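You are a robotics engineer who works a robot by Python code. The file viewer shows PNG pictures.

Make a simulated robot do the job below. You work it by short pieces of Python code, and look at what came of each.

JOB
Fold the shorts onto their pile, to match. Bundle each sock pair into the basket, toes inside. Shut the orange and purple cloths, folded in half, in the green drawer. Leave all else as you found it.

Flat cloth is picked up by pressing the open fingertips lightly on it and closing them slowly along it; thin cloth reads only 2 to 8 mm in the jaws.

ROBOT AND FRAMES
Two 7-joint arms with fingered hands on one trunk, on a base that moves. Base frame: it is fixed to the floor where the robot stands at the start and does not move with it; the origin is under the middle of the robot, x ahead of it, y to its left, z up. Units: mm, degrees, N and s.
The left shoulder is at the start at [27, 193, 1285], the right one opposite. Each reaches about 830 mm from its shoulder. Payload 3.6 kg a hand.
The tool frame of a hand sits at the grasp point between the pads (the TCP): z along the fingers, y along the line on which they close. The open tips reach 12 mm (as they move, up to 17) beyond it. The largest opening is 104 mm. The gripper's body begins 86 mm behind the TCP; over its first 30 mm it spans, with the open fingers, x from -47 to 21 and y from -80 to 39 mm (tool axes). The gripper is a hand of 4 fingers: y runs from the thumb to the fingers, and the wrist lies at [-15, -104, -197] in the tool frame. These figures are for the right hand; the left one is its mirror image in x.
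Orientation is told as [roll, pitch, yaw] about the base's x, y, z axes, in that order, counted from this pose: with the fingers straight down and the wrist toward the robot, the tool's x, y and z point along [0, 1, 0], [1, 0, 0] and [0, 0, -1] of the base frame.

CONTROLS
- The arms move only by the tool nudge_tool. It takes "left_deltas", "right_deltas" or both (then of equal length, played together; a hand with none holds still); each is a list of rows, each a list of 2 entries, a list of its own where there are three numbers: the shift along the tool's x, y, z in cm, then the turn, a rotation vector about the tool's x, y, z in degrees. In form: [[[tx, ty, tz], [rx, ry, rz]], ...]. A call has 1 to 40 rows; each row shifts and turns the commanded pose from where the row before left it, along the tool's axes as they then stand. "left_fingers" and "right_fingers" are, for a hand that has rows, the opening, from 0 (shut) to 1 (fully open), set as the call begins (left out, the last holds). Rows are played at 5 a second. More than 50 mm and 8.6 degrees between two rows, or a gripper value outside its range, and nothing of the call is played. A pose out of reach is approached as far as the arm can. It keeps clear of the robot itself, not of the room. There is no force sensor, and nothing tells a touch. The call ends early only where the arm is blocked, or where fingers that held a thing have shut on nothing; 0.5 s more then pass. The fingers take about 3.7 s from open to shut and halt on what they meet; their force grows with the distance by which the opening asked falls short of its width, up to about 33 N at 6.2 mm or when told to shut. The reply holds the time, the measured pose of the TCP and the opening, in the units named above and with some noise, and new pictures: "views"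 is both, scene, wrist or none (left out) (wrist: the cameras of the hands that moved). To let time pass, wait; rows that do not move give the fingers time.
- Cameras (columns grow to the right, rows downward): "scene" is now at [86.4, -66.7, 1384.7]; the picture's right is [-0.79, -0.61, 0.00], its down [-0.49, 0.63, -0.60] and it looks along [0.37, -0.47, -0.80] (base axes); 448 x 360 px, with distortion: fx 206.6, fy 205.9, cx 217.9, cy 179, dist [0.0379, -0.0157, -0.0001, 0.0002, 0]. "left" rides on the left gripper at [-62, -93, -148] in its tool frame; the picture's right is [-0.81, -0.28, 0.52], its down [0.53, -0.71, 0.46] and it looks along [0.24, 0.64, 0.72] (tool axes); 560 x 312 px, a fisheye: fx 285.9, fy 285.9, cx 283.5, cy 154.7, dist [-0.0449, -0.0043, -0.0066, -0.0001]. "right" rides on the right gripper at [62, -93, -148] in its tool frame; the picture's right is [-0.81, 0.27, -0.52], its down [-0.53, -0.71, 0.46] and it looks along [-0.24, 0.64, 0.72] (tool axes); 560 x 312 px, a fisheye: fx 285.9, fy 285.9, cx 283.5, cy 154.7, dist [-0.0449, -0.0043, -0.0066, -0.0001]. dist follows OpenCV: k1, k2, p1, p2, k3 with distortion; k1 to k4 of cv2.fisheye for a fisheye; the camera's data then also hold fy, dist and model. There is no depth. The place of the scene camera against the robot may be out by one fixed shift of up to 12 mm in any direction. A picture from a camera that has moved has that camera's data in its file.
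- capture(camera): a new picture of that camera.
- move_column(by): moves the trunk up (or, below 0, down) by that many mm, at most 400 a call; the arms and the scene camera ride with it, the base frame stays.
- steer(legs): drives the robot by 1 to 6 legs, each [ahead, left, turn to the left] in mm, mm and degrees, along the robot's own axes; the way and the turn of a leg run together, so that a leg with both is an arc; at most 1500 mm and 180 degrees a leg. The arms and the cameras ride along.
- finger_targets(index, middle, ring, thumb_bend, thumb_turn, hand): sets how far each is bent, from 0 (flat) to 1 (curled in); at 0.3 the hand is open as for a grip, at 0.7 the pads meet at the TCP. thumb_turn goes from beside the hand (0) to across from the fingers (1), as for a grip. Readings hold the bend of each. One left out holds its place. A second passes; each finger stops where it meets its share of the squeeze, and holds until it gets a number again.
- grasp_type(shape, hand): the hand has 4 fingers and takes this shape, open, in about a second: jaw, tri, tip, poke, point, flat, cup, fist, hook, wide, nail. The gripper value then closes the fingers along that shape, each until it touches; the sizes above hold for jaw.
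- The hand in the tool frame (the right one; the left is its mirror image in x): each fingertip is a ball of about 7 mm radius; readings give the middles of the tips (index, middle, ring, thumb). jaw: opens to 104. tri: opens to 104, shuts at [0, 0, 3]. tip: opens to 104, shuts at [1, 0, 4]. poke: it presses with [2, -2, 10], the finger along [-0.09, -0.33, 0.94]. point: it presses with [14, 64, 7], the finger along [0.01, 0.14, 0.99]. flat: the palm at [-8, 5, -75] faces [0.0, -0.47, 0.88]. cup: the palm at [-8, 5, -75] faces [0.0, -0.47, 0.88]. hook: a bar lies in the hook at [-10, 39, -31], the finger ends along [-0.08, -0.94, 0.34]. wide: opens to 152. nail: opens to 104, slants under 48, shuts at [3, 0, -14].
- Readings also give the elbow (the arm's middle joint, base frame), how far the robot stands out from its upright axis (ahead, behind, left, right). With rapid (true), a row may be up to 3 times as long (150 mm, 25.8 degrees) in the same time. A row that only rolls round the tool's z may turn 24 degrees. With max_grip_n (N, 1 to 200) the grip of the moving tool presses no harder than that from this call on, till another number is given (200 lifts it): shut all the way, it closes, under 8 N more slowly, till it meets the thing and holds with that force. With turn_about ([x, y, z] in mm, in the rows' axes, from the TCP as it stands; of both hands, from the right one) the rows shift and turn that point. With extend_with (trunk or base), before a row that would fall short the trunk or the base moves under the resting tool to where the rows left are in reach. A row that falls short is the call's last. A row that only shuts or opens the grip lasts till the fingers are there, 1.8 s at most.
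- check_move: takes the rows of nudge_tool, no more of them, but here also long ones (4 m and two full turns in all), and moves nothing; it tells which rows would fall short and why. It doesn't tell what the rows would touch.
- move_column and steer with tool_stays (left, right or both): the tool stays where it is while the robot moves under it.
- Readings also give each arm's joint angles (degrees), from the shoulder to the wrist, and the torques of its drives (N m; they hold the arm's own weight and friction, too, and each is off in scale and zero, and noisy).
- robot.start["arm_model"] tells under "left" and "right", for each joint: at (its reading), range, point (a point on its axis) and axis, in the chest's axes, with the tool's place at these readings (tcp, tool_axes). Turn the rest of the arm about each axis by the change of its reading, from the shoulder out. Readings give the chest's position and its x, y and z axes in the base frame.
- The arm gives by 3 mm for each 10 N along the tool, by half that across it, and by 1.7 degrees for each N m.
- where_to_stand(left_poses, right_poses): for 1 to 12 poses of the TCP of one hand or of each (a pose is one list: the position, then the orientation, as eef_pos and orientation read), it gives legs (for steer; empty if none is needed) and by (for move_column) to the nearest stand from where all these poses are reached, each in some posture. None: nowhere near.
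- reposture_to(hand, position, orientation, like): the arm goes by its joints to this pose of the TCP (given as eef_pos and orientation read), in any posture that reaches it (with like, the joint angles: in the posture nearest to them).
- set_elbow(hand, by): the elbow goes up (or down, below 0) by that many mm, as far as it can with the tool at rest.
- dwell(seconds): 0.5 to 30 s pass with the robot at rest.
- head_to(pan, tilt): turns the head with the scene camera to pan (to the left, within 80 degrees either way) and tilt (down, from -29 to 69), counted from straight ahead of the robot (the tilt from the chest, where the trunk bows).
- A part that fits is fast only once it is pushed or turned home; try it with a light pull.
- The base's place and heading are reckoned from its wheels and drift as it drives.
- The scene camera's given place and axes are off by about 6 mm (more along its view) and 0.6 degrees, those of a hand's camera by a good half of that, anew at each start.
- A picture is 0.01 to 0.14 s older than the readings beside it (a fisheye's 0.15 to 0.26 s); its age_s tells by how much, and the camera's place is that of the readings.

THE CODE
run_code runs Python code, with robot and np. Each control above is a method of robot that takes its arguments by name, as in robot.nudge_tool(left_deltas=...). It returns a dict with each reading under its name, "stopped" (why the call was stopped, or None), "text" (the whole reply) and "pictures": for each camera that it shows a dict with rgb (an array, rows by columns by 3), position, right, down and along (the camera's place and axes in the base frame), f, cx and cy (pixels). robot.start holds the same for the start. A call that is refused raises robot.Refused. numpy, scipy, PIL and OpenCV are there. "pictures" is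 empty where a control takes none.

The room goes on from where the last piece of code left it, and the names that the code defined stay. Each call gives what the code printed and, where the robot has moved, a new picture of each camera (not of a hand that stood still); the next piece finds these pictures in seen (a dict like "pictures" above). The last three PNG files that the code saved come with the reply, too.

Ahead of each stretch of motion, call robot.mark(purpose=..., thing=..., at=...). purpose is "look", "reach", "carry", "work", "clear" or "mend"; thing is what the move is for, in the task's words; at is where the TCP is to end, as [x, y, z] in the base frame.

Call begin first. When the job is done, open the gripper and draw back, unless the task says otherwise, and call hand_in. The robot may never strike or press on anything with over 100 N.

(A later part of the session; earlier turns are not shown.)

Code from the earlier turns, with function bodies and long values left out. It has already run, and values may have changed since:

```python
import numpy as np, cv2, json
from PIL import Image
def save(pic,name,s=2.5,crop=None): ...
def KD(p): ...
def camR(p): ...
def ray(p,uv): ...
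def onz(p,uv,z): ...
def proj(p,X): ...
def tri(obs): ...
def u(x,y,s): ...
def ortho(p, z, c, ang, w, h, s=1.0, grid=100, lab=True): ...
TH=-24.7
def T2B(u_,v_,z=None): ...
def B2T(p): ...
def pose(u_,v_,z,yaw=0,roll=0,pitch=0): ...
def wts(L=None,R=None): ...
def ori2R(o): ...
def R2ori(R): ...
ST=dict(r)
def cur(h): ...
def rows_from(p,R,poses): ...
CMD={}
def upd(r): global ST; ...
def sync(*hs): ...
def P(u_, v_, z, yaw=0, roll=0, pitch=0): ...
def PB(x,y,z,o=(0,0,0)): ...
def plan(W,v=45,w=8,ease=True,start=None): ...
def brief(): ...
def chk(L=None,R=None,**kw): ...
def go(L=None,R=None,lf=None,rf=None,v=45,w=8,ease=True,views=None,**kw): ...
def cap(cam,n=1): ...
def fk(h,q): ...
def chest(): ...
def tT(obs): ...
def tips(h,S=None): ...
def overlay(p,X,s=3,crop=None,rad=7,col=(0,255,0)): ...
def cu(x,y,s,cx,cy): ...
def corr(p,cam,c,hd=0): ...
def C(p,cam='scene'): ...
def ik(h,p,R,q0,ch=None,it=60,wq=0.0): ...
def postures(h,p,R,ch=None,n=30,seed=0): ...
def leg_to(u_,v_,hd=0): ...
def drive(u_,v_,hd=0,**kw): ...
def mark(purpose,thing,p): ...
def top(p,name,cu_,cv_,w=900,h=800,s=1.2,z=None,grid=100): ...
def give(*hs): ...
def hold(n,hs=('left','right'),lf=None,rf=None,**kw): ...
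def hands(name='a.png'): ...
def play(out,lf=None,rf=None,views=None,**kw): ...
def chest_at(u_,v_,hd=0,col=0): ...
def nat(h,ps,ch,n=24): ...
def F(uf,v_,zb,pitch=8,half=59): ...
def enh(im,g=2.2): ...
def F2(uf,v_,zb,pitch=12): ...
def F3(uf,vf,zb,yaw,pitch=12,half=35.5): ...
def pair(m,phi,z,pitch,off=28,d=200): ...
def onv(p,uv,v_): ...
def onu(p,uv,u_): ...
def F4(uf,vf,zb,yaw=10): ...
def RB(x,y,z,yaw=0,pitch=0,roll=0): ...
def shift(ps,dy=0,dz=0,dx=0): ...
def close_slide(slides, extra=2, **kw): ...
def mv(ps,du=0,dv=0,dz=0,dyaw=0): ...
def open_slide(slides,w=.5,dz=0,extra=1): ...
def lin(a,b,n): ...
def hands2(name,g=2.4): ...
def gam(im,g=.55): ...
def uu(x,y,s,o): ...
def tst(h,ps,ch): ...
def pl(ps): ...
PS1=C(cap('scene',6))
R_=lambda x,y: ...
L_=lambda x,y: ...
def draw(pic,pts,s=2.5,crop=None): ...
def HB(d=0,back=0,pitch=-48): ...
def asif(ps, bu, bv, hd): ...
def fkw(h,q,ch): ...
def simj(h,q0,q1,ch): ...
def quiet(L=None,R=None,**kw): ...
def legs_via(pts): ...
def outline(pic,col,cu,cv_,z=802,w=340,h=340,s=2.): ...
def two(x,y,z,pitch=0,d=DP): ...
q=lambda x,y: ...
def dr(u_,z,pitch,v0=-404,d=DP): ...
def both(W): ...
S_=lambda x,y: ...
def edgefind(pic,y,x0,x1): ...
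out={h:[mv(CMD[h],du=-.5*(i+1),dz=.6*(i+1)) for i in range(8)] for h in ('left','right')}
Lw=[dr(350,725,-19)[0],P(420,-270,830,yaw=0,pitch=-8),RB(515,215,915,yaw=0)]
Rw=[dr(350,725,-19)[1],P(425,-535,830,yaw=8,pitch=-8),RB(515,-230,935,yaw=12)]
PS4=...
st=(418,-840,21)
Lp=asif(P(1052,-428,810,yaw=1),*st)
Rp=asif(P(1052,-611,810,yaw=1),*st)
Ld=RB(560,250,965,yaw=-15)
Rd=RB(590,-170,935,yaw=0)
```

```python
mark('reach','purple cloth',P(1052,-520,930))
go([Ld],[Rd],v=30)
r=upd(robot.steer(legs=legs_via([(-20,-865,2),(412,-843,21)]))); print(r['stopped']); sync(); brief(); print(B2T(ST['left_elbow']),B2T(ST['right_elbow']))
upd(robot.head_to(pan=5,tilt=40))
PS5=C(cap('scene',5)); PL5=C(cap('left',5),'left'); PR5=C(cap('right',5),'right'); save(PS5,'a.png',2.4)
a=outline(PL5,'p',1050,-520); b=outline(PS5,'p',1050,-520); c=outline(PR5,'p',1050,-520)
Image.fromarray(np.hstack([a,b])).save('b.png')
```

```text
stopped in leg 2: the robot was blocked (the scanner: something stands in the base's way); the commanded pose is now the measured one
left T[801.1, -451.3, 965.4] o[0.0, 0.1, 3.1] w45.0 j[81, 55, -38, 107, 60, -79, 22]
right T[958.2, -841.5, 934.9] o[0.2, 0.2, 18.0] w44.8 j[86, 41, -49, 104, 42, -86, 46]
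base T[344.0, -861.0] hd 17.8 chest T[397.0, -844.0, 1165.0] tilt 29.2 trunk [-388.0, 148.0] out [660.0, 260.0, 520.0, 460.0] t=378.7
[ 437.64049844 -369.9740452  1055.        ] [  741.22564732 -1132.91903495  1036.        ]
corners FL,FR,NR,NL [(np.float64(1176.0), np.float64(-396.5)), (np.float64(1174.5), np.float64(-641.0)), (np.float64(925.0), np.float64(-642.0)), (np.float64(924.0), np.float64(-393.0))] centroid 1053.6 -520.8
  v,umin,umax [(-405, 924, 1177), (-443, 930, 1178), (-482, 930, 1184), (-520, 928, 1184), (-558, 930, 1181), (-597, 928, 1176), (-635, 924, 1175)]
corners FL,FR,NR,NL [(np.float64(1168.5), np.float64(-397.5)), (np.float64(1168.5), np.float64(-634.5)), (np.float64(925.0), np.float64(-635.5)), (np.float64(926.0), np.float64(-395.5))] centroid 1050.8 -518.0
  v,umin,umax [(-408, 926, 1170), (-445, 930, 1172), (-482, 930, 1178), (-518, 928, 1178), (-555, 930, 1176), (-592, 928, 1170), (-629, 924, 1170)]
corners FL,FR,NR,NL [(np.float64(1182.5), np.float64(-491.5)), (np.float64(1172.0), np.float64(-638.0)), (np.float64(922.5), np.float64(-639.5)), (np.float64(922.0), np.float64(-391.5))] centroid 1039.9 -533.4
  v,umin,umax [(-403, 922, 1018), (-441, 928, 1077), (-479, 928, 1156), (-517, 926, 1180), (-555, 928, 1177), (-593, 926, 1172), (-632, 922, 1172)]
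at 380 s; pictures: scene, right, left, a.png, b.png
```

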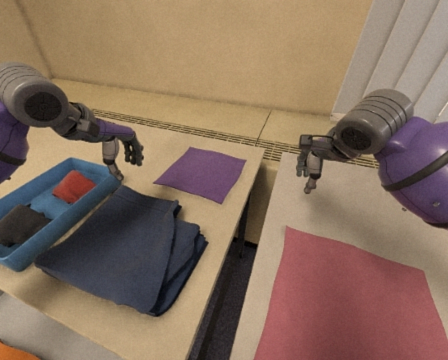

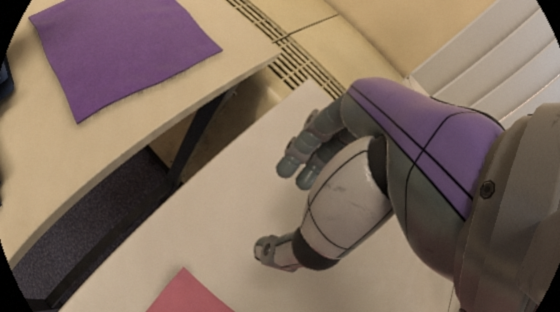

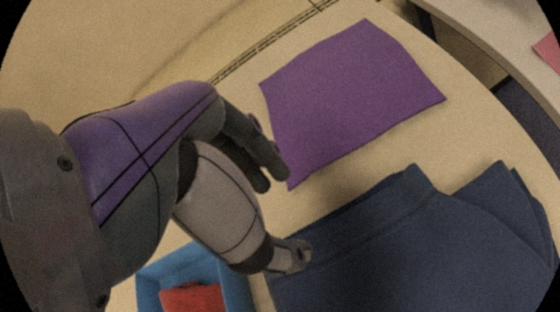

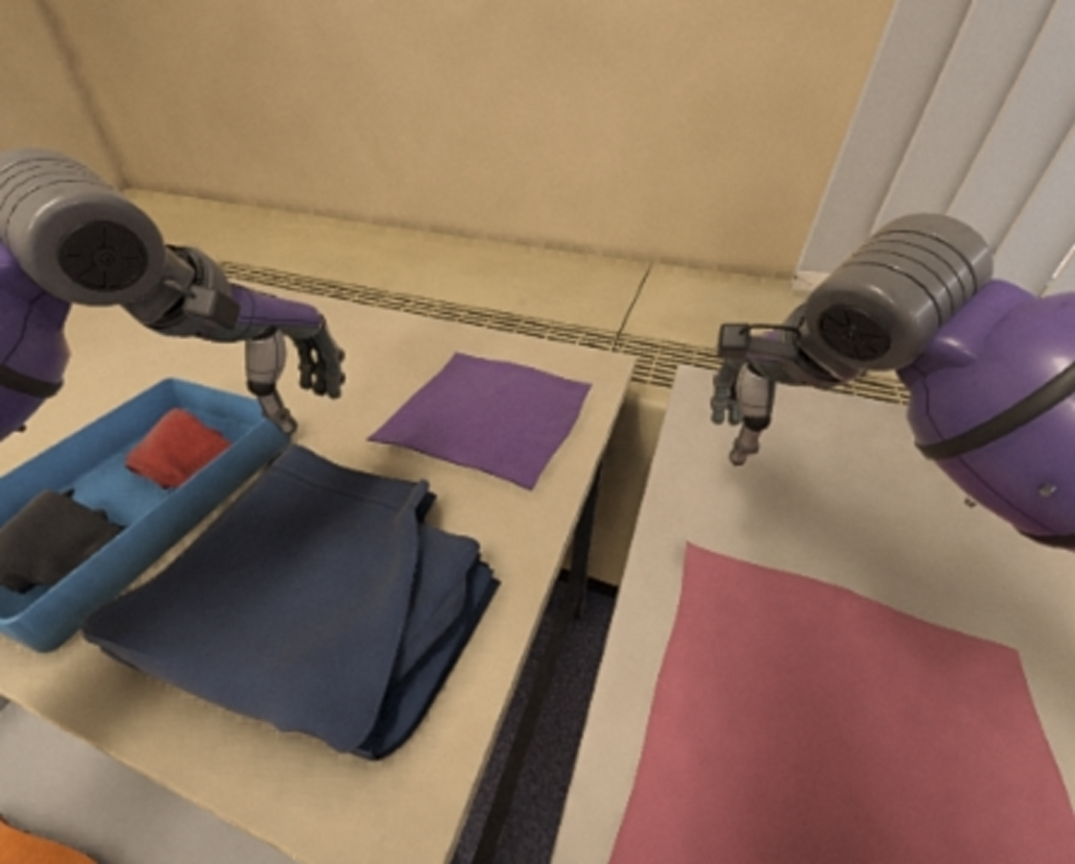

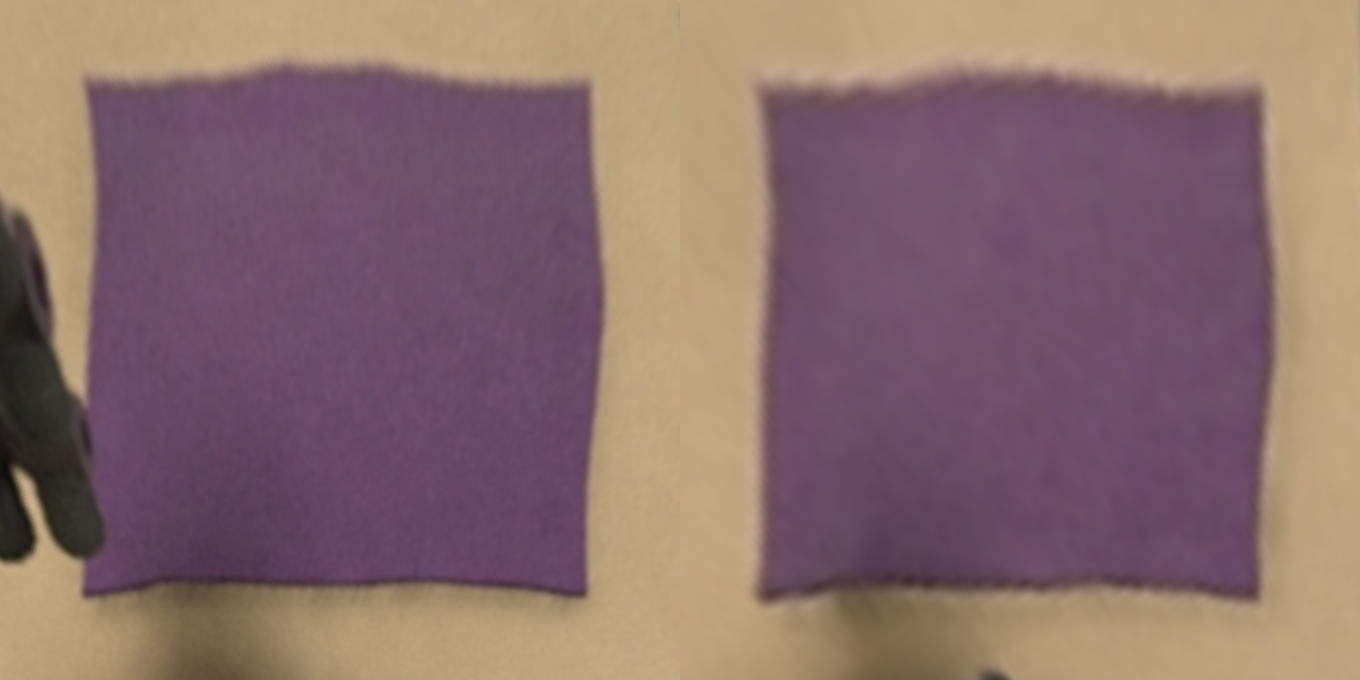

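```python
QL=P(1053,-430,811,yaw=0); QR=P(1051,-612,811,yaw=0)
print(robot.where_to_stand(left_poses=[pl(QL)],right_poses=[pl(QR)])['text'])
chk([mv(QL,dz=80),QL],None); chk(None,[mv(QR,dz=80),QR])
for du,dv in [(0,-60),(-20,-60),(-50,-50),(-50,-110)]:
    print(du,dv,robot.where_to_stand(left_poses=[pl(mv(QL,du,dv))],right_poses=[pl(mv(QR,du,dv))])['text'].replace('\n',' '))
for x in (740,760,780,800,820,840):
    ps=RB(x,193,811); print(x,quiet([mv(ps,dz=100),ps])[1][:400].replace('\n',' '))
```

```text
legs: None
by: None
12 rows: left hand would fall short: row 6, 7, 8, 9, 11 (row 6: the arm is stretched; short by 6.0 mm and 0.0 degrees; the last pose is in reach with the trunk moved by -250.0 mm; with extend_with the robot looks for a place from which the rows are in reach)
12 rows: right hand would fall short: row 8, 9, 10, 11 (row 8: the arm is stretched; short by 14.0 mm and 2.0 degrees; the last pose is in reach with the trunk moved by -100.0 mm; with extend_with the robot looks for a place from which the rows are in reach)
0 -60 legs: None by: None
-20 -60 legs: [] by: -300.0
-50 -50 legs: [] by: -300.0
-50 -110 legs: [] by: -300.0
740 10 rows: every row is in reach 
760 11 rows: every row is in reach 
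780 12 rows: left hand would fall short: row 9, 10, 11, 12 (row 9: the arm is stretched; short by 18.0 mm and 0.0 degrees; the last pose is in reach with the trunk moved by -50.0 mm; with extend_with the robot looks for a place from which the rows are in reach) 
800 13 rows: left hand would fall short: row 7, 8, 9, 11, 12 (row 7: the arm is stretched; short by 7.0 mm and 1.0 degrees; the last pose is in reach with the trunk moved by -150.0 mm; with extend_with the robot looks for a place from which the rows are in reach) 
820 13 rows: left hand would fall short: row 7, 8, 9, 11, 12 (row 7: the arm is stretched; short by 23.0 mm and 2.0 degrees; the last pose is in reach with the trunk moved by -250.0 mm; with extend_with the robot looks for a place from which the rows are in reach) 
840 14 rows: left hand would fall short: row 6, 7, 8, 9, 10, 12, 13 (row 6: the arm is stretched; short by 6.0 mm and 0.0 degrees; no clear posture reaches the last pose from here; it does with the base 100.0 mm ahead and 0.0 to the left and the trunk moved by -150.0; with extend_with the robot looks for a place from which the rows are in reach)
at 380 s; pictures: scene
```

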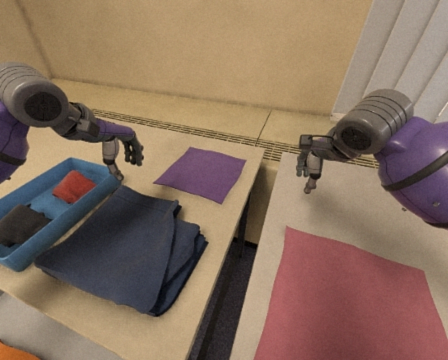

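```python
DU,DV=-54,-42
QL=P(1053+DU,-430+DV,811); QR=P(1051+DU,-612+DV,811)
D0=P(975,-592,811.5,yaw=8); D1=mv(D0,DU,DV)
Rw=[P(970,-680,900,yaw=12),mv(D0,dz=22),mv(D0,dz=4),D0,D1,mv(D1,dz=14),mv(QR,dz=14),QR,mv(QR,dz=130)]
chk(None,Rw)
chk([P(930,-465,925),mv(QL,dz=40),QL,mv(QL,dz=130)],None)
chk([P(930,-465,925),mv(QL,dz=40),QL,mv(QL,dz=130)],[P(970,-700,900,yaw=8),mv(QR,dz=40),QR,mv(QR,dz=130)])
ch=chest(); print(tst('left',QL,ch),tst('right',QR,ch),tst('right',D0,ch))
top(PS5,'a.png',900,-540,520,640,1.5,z=802,grid=50)
```

```text
25 rows: every row is in reach
16 rows: every row is in reach
16 rows: every row is in reach
(29, [98, 16, -63, 31, 67, -46, -7], [613, -510, 1057]) (22, [89, -1, -57, 51, 14, -75, 63], [728, -907, 1013]) (7, [86, -16, -36, 39, -5, -69, 49], [689, -845, 1013])
at 380 s; pictures: scene, a.png
```

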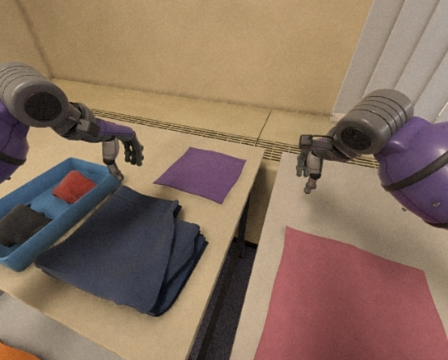

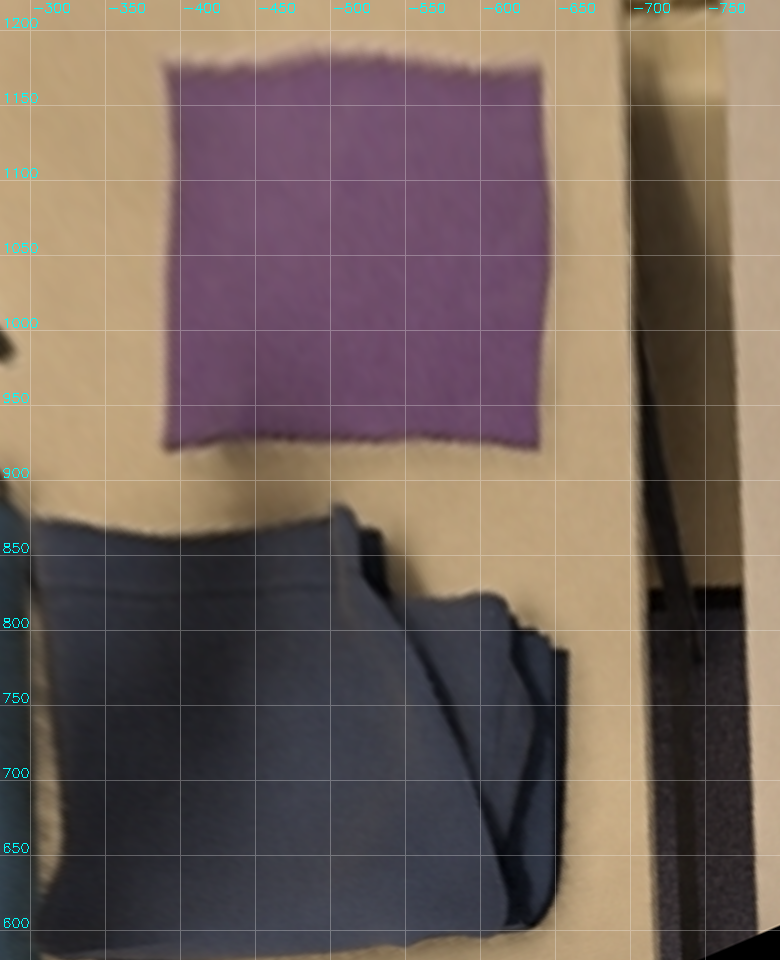

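```python
DU,DV=-50,-44
D0=P(975,-597,812,yaw=8); D1=mv(D0,DU,DV)
mark('reach','purple cloth',D0)
go(None,[P(970,-680,895,yaw=12),mv(D0,dz=22),mv(D0,dz=4),D0],v=[40,30,12,4]); give('right'); print(B2T(ST['right_elbow']))
e=B2T(cur('right')[0]-CMD['right'][0])
if 1.0<e[2]<4:
    mark('work','purple cloth',D1)
    go(None,[D1],v=10); give('right')
    l=C(cap('left',4),'left'); r=C(cap('right',4),'right'); p=C(cap('scene',4))
    a=outline(l,'p',1000,-560); b=outline(p,'p',1000,-560)
    Image.fromarray(np.hstack([a,b])).save('b.png')
```

```text
right cmd z 812.0 err [-0.   0.7  2.3] w 45.0 tq [22.72, -0.81, 3.35, 2.89, -0.57, 0.11, -0.08] tipz [4.3, 4.1, 0.7, 2.5] tipy [28.9, 28.7, 30.0, -31.2]
[ 729.06284283 -874.34396618 1051.        ]
right cmd z 812.0 err [0.5 1.4 2.2] w 45.0 tq [20.41, -0.34, 4.39, 2.16, -0.01, -0.27, -0.17] tipz [4.3, 4.1, 0.7, 2.5] tipy [28.9, 28.7, 30.0, -31.2]
corners FL,FR,NR,NL [(np.float64(1130.0), np.float64(-441.0)), (np.float64(1124.5), np.float64(-686.5)), (np.float64(876.5), np.float64(-686.0)), (np.float64(877.5), np.float64(-436.5))] centroid 1010.4 -563.1
  v,umin,umax [(-451, 876, 1130), (-495, 883, 1132), (-539, 882, 1137), (-583, 882, 1136), (-626, 880, 1128), (-670, 875, 1124), (-714, 989, 1082)]
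corners FL,FR,NR,NL [(np.float64(1169.0), np.float64(-589.0)), (np.float64(1170.0), np.float64(-659.5)), (np.float64(876.5), np.float64(-679.5)), (np.float64(879.0), np.float64(-438.5))] centroid 983.7 -580.6
  v,umin,umax [(-452, 878, 977), (-488, 881, 977), (-524, 882, 994), (-560, 881, 985), (-597, 882, 1170), (-633, 880, 1170), (-669, 876, 1034)]
at 385 s; pictures: scene, right, b.png
```

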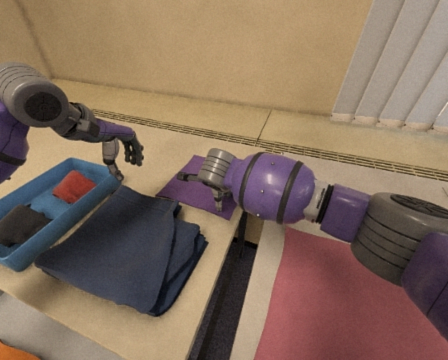

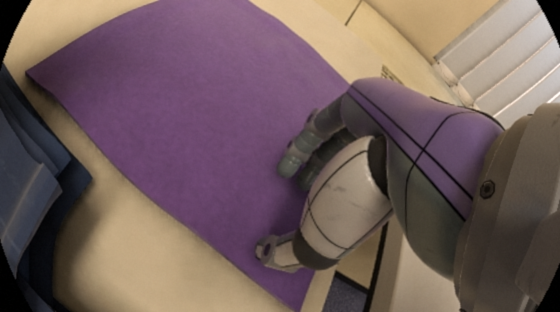

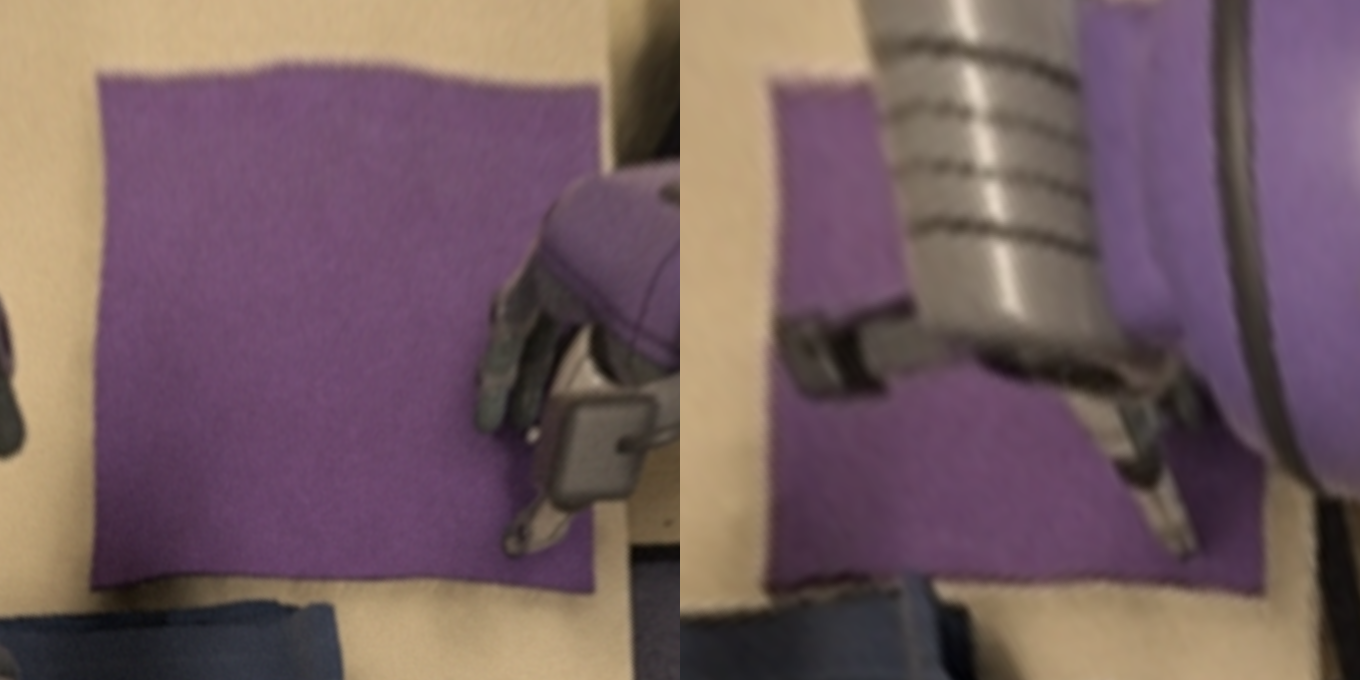

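```python
QL=P(1004,-474,816,yaw=-.7); QR=P(1001.5,-657,816,yaw=-.7)
Lw=[P(890,-462,945,yaw=2),P(985,-472,880,yaw=0),mv(QL,dz=16),QL,mv(QL,dz=-5)]
Rw=[mv(D1,dz=16),P(985,-658,838,yaw=1),mv(QR,dz=14),QR,mv(QR,dz=-5)]
vs=[35,35,25,10,3]
if chk(Lw+[mv(QL,dz=130)],Rw+[mv(QR,dz=130)],v=vs+[30]):
    mark('reach','purple cloth',Lw[-1])
    go(Lw,Rw,v=vs); give(); brief(); print(B2T(ST['left_elbow']),B2T(ST['right_elbow']))
    l=C(cap('left',3),'left'); r=C(cap('right',3),'right')
    Image.fromarray(np.hstack([ortho(l,802,T2B(1000,-565),TH,340,340,1.7,50),ortho(r,802,T2B(1000,-565),TH,340,340,1.7,50)])).save('a.png')
```

```text
17 rows: every row is in reach
left cmd z 811.0 err [ 0.7 -0.5  3.1] w 44.5 tq [17.9, 0.83, 0.89, 3.87, 0.12, 0.3, 0.2] tipz [3.6, 4.5, 0.4, 3.0] tipy [28.9, 29.0, 28.8, -30.9]
right cmd z 811.0 err [0.2 0.9 3.3] w 45.4 tq [22.08, -1.01, 3.78, 2.64, -0.09, 0.26, -0.07] tipz [4.3, 4.1, 0.7, 2.5] tipy [30.6, 28.7, 30.0, -31.2]
left T[1004.7, -474.5, 814.1] o[-0.1, -0.2, -0.7] w44.5 j[97, 10, -45, 24, 54, -48, -15]
right T[1001.7, -656.1, 814.3] o[0.3, -0.2, -0.7] w45.4 j[99, 2, -79, 49, 33, -70, 73]
base T[344.0, -861.0] hd 17.8 chest T[396.0, -844.0, 1164.0] tilt 29.1 trunk [-388.0, 148.0] out [820.0, 260.0, 300.0, 260.0] t=387.7
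[ 623.91055708 -530.85743544 1057.        ] [ 749.61110348 -916.62598345 1052.        ]
at 388 s; pictures: scene, right, left, a.png
```

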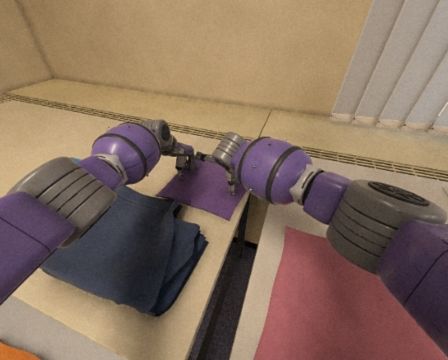

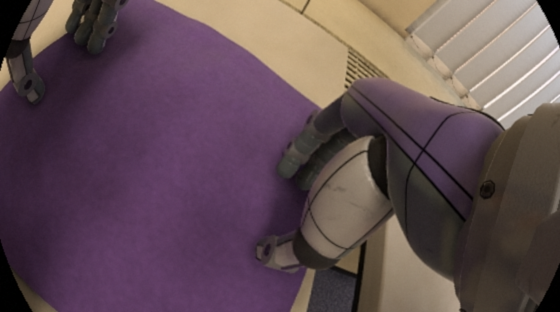

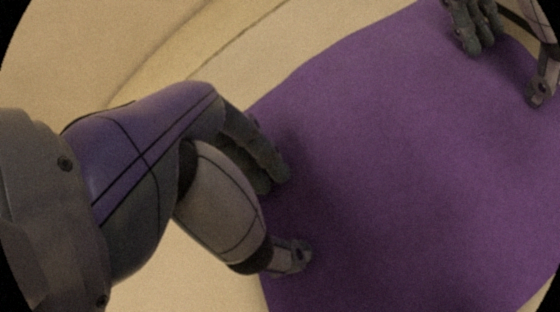

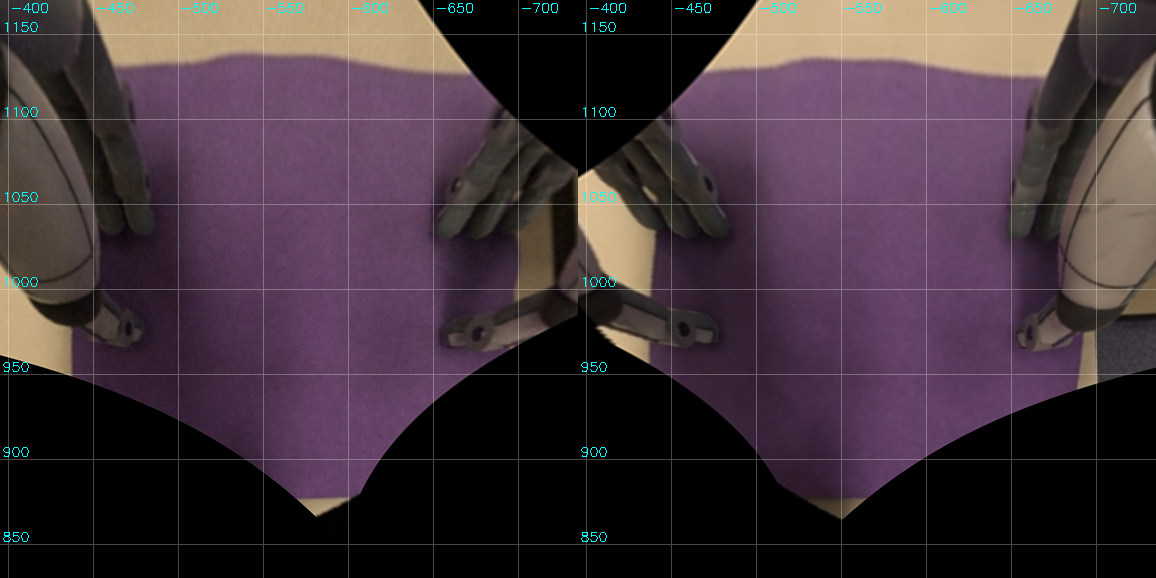

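```python
mark('work','purple cloth',CMD['left'])
hold(10,lf=0,rf=0,max_grip_n=18); give()
l=C(cap('left',3),'left'); r=C(cap('right',3),'right')
Image.fromarray(np.hstack([ortho(l,802,T2B(1000,-565),TH,340,340,1.7,50),ortho(r,802,T2B(1000,-565),TH,340,340,1.7,50)])).save('a.png')
```

```text
left cmd z 811.0 err [ 0.9 -0.6  4.4] w 0.0 tq [17.47, 0.58, 1.24, 3.14, 0.02, 0.11, 0.11] tipz [5.0, 4.2, 0.3, 3.6] tipy [5.0, 5.2, 0.0, -11.2]
right cmd z 811.0 err [0.  1.5 4.6] w 0.0 tq [20.69, -0.45, 3.3, 2.06, -0.16, -0.03, -0.13] tipz [5.6, 3.8, 0.7, 4.1] tipy [3.9, 3.4, 0.5, -12.8]
at 392 s; pictures: scene, right, left, a.png
```

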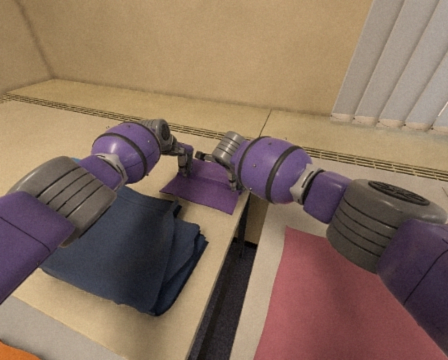

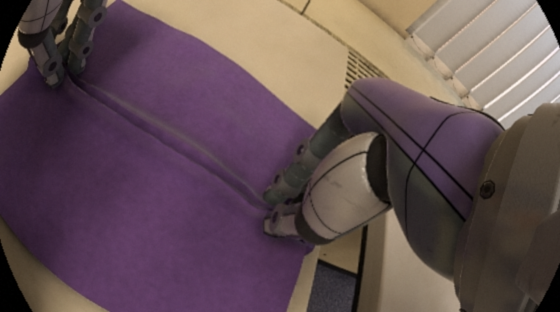

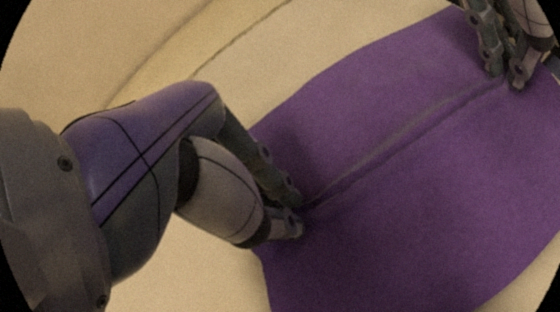

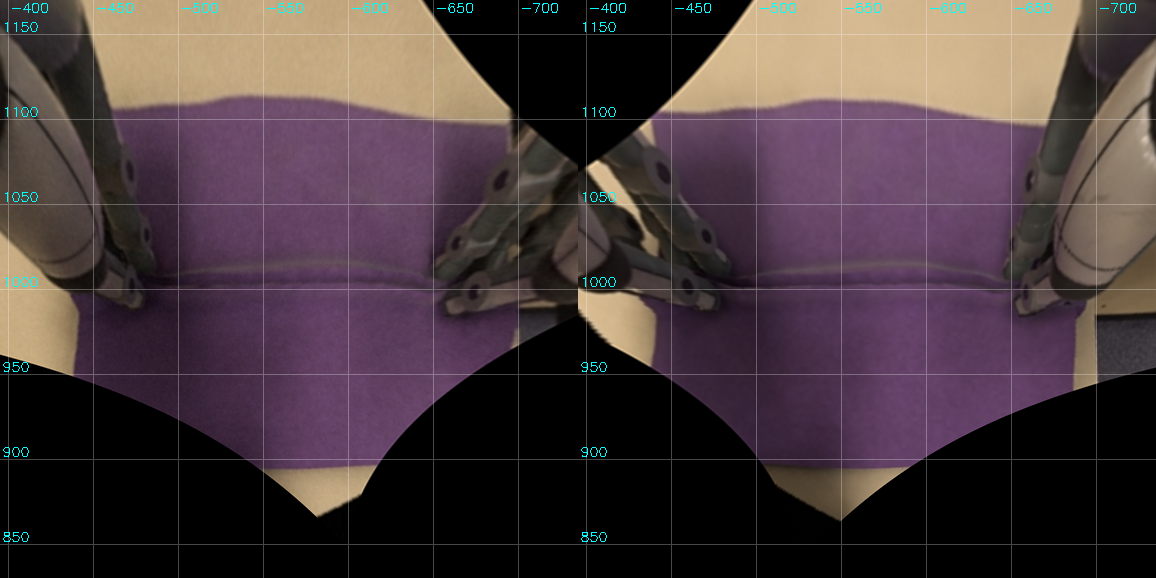

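```python
a,b=two(595,0,950)
Lw=[mv(QL,dz=20),mv(QL,dz=90),mv(QL,dz=125,du=-12,dv=-15),a]; Rw=[mv(QR,dz=20),mv(QR,dz=90),mv(QR,dz=125,du=-12,dv=-15),b]
lay=[two(500,0,875,-4),two(408,0,815,-2),two(415,0,797,0),two(445,0,773,4),two(480,0,746,9),two(512,0,712,14),two(528,0,690,17)]
print(quiet(Lw+both(lay)[0],Rw+both(lay)[1],v=40))
if chk(Lw,Rw,v=[10,20,25,25]):
    mark('carry','purple cloth',a)
    go(Lw,Rw,v=[10,20,25,25]); brief(); give()
    p=C(cap('scene',4)); save(p,'a.png',4,crop=(90,90,360,300))
    chk(*both(lay),v=25)
```

```text
(True, '19 rows: every row is in reach\n')
15 rows: every row is in reach
left T[881.9, -592.1, 950.1] o[-0.1, -0.3, 17.7] w0.0 j[89, 27, -51, 101, 35, -94, 50]
right T[938.1, -765.2, 950.0] o[0.1, 0.1, 17.8] w0.0 j[105, 35, -72, 101, 47, -83, 62]
base T[344.0, -861.0] hd 17.8 chest T[397.0, -844.0, 1164.0] tilt 29.2 trunk [-388.0, 148.0] out [640.0, 260.0, 390.0, 420.0] t=395.3
left cmd z 950.0 err [-0.2 -0.2  0.1] w 0.0 tq [17.54, 0.62, 5.93, 2.15, -0.62, 0.23, 0.13] tipz [5.0, 4.6, 0.3, 4.0] tipy [5.0, 6.3, 0.0, -12.4]
right cmd z 950.0 err [ 0.   0.9 -0. ] w 0.0 tq [23.14, 1.85, 6.76, 1.6, -0.94, 0.33, -0.13] tipz [5.2, 4.0, 0.7, 4.3] tipy [5.8, 1.7, 0.5, -10.9]
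18 rows: every row is in reach
at 396 s; pictures: scene, right, left, a.png
```

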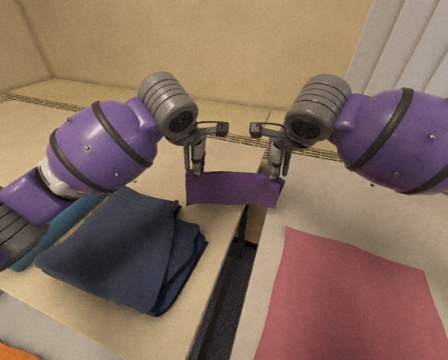

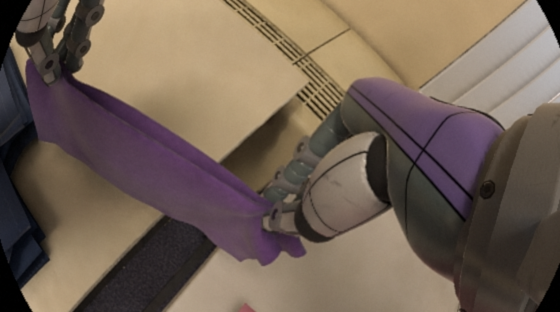

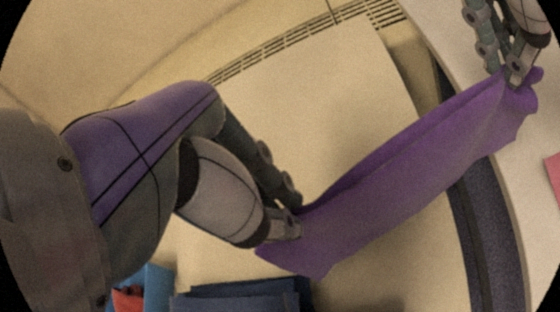

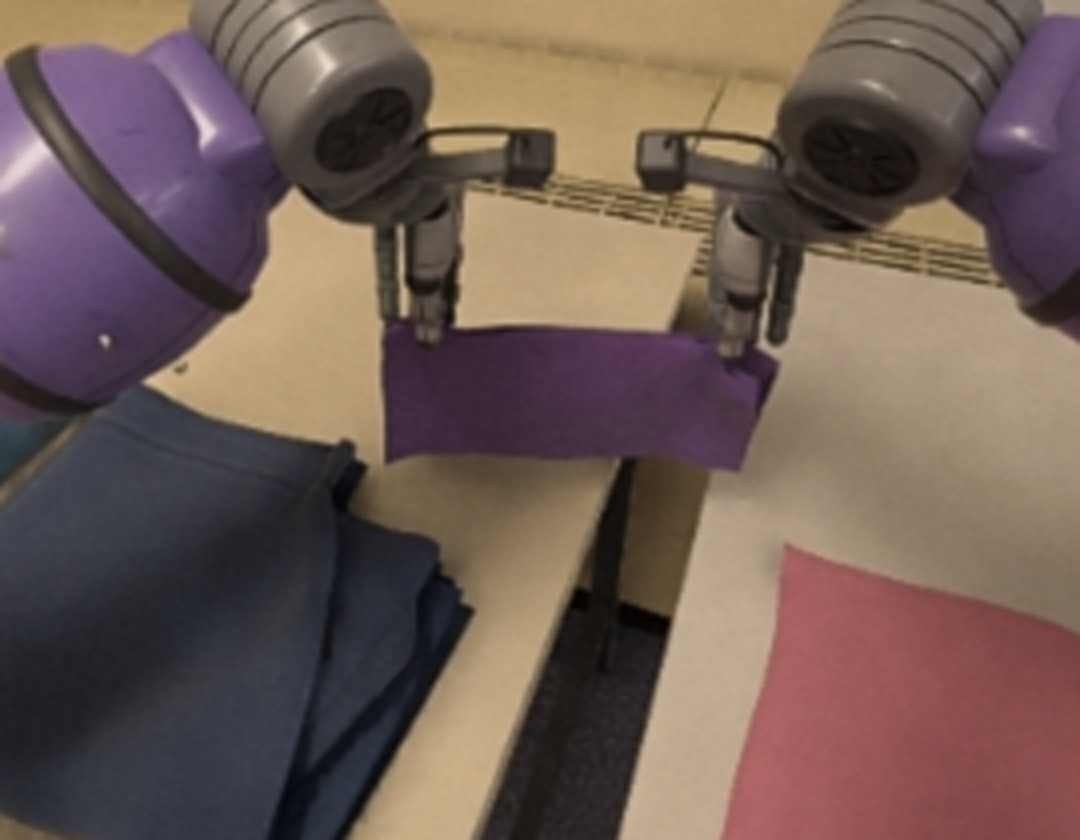

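```python
mark('carry','purple cloth',P(205,-318,810))
r=upd(robot.steer(legs=legs_via([(295,-872,2),(-80,-872,2),(-200,-423,2)]))); print(r['stopped']); sync(); brief()
upd(robot.head_to(pan=0,tilt=56))
p=C(cap('scene',5)); PS6=p; save(p,'a.png',2.4)
```

```text
None
left T[382.2, -302.0, 950.1] o[-0.1, -0.2, 1.8] w0.0 j[89, 27, -51, 101, 35, -94, 50]
right T[388.4, -484.3, 950.4] o[0.1, 0.0, 1.9] w0.0 j[105, 35, -72, 101, 47, -83, 62]
base T[-208.0, -412.0] hd 2.4 chest T[-153.0, -412.0, 1164.0] tilt 29.2 trunk [-388.0, 148.0] out [640.0, 260.0, 390.0, 420.0] t=403.3
at 405 s; pictures: scene, right, left, a.png
```

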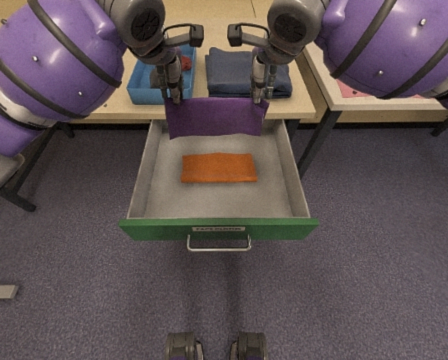

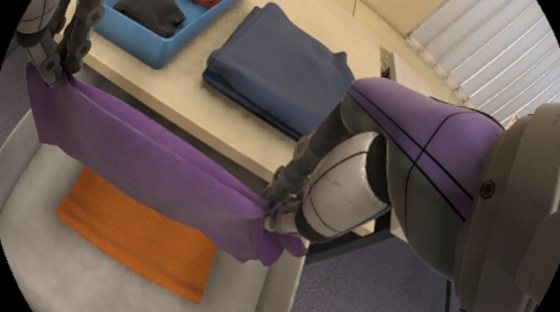

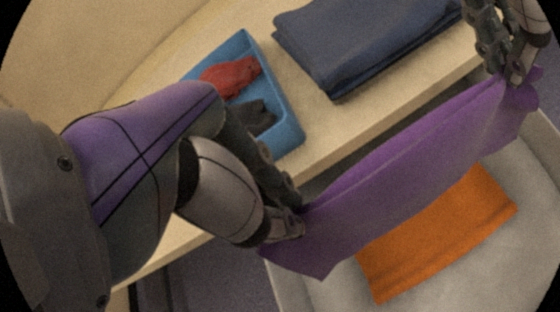

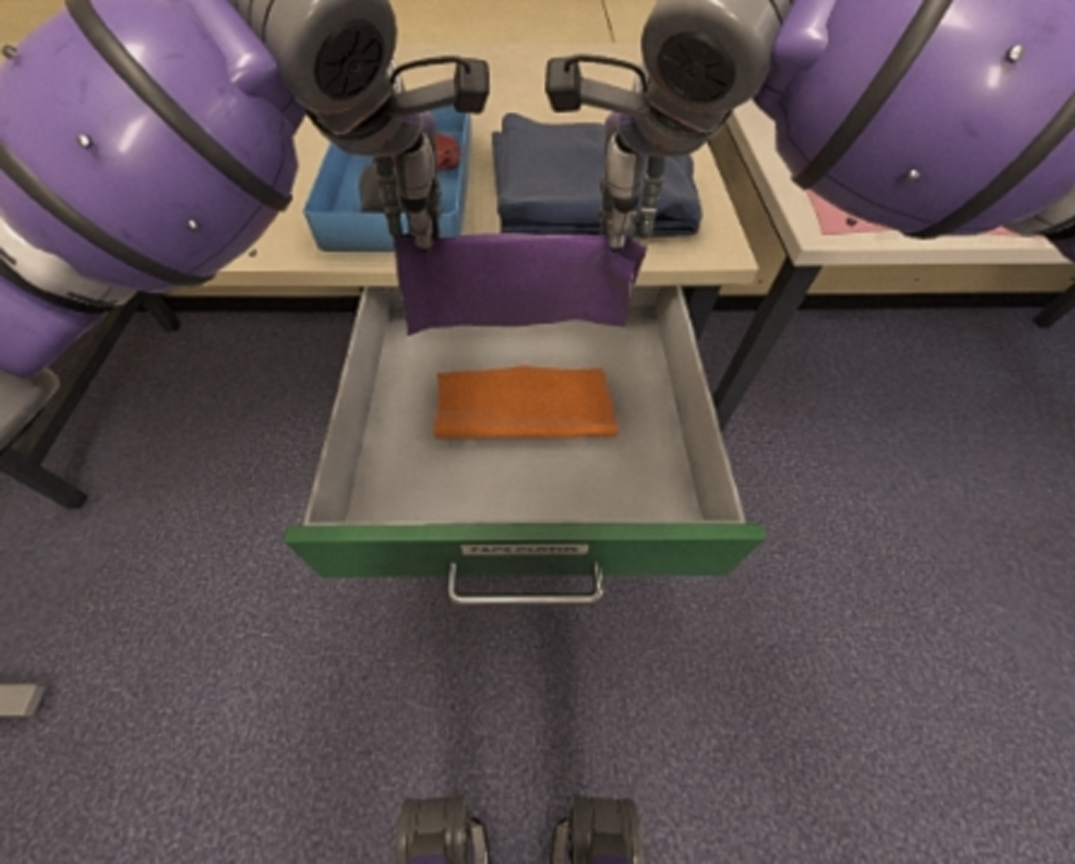

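```python
q=lambda x,y:(PS6,u(x,y,2.4))
for nm,xy,z in [('edge L',(250,272),800),('edge R',(750,270),800),('front TL',(286,541),766),('front TR',(766,538),766),('inner wall top L',(312,522),760),('inner wall top R',(738,520),760),('bar',(526,599),697),('front BL',(322,576),656),('front BR',(731,574),656),
   ('orange NL',(435,437),665),('orange NR',(618,435),665),('orange FL',(438,374),665),('orange FR',(603,369),665)]:
    print(nm,B2T(onz(*q(*xy),z)).round())
l=C(cap('left',4),'left'); r=C(cap('right',4),'right')
print('near corner L',tT([q(408,335),(l,(322,278)),(r,(39,141))]))
print('near corner R',tT([q(625,326),(r,(240,262)),(l,(512,143))]))
save(gam(r['rgb'],.7),'a.png',6,crop=(170,150,340,290)); save(gam(l['rgb'],.7),'b.png',6,crop=(420,40,560,180)); save(gam(PS6['rgb'],.7),'c.png',9,crop=(155,85,280,145))
```

```text
edge L [[498. -24. 800.]]
edge R [[ 530. -694.  800.]]
front TL [[ 138. -168.  766.]]
front TR [[ 159. -643.  766.]]
inner wall top L [[ 161. -185.  760.]]
inner wall top R [[ 180. -623.  760.]]
bar [[ 108. -407.  697.]]
front BL [[ 138. -167.  656.]]
front BR [[ 158. -647.  656.]]
orange NL [[ 331. -274.  665.]]
orange NR [[ 345. -526.  665.]]
orange FL [[ 445. -263.  665.]]
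orange FR [[ 465. -512.  665.]]
near corner L ([359.7, -265.9, 831.5], [2.4, 2.9, 1.7])
near corner R ([379.2, -507.6, 834.8], [2.1, 1.3, 3.0])
at 405 s; pictures: a.png, b.png, c.png
```

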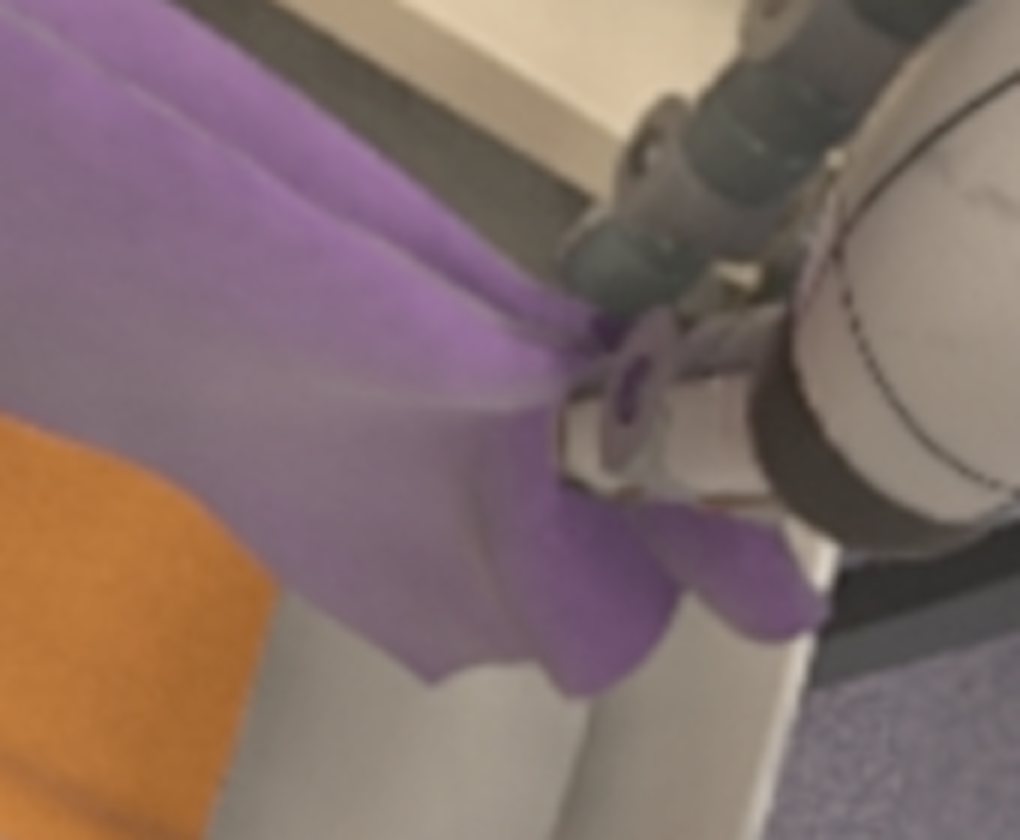

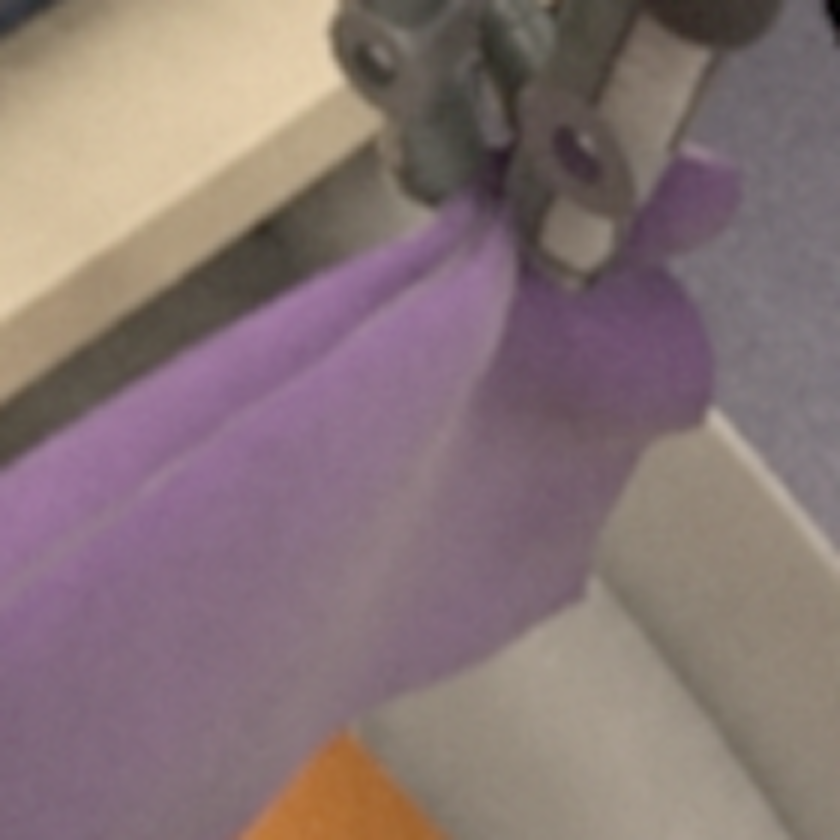

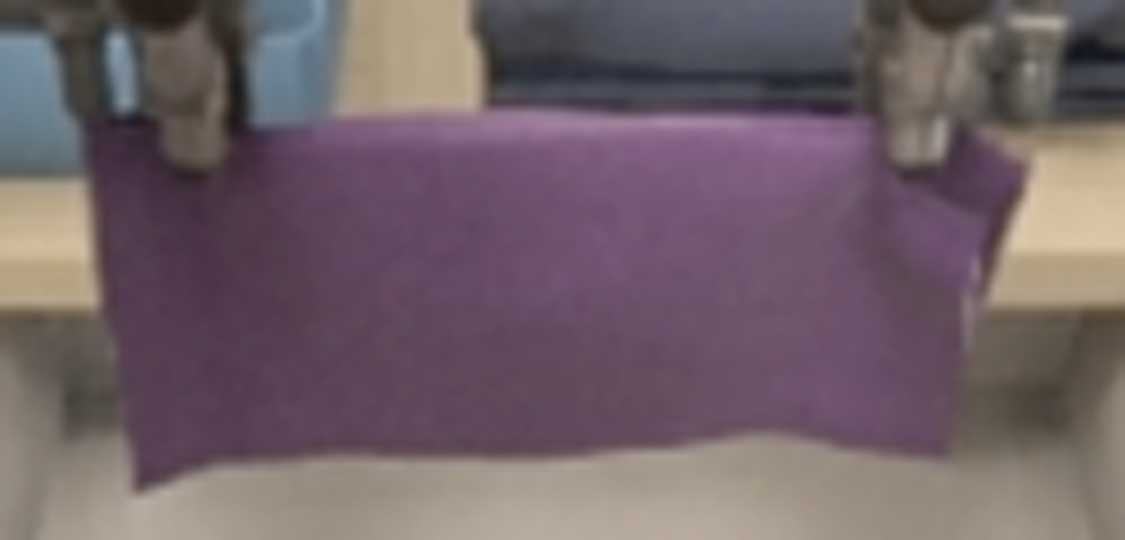

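```python
YD=2.5
W1=[dr(300,885,-4,-400),dr(218,830,-3,-400),dr(205,808,-2,-400)]
W2=[dr(214,793,0,-400),dr(243,770,4,-400),dr(275,743,9,-400),dr(303,712,14,-400),dr(318,689,17,-400)]
if chk(*both(W1+W2),v=22):
    mark('carry','purple cloth',W2[-1][0])
    go(*both(W1),v=22); brief(); give(); print(B2T(ST['left_elbow']),B2T(ST['right_elbow']))
    chk(*both(W2),v=13)
    p=C(cap('scene',4)); save(p,'a.png',5,crop=(110,120,330,280))
```

```text
20 rows: every row is in reach
left T[201.1, -314.7, 807.9] o[-0.2, -1.9, 2.4] w0.0 j[62, 39, -64, 133, 10, -94, 71]
right T[209.1, -496.8, 807.9] o[0.0, -1.9, 2.4] w0.0 j[82, 46, -86, 134, 16, -87, 86]
base T[-208.0, -412.0] hd 2.4 chest T[-154.0, -411.0, 1165.0] tilt 29.1 trunk [-388.0, 148.0] out [460.0, 260.0, 440.0, 460.0] t=407.6
left cmd z 808.0 err [ 0.1  0.3 -0.1] w 0.0 tq [10.53, 3.07, 4.59, 4.32, -0.64, 0.02, 0.17] tipz [5.0, 3.4, 0.3, 4.0] tipy [5.0, 5.3, 0.0, -12.0]
right cmd z 808.0 err [ 0.1  1.  -0.1] w 0.0 tq [15.11, 2.64, 5.18, 3.91, -0.99, -0.08, -0.12] tipz [5.2, 4.0, 0.7, 4.3] tipy [5.8, 1.7, 0.5, -10.9]
[ 2.34764802e-01 -3.40138925e+01  9.45000000e+02] [  67.3213602  -804.47115204 1016.        ]
14 rows: every row is in reach
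at 408 s; pictures: scene, right, left, a.png
```

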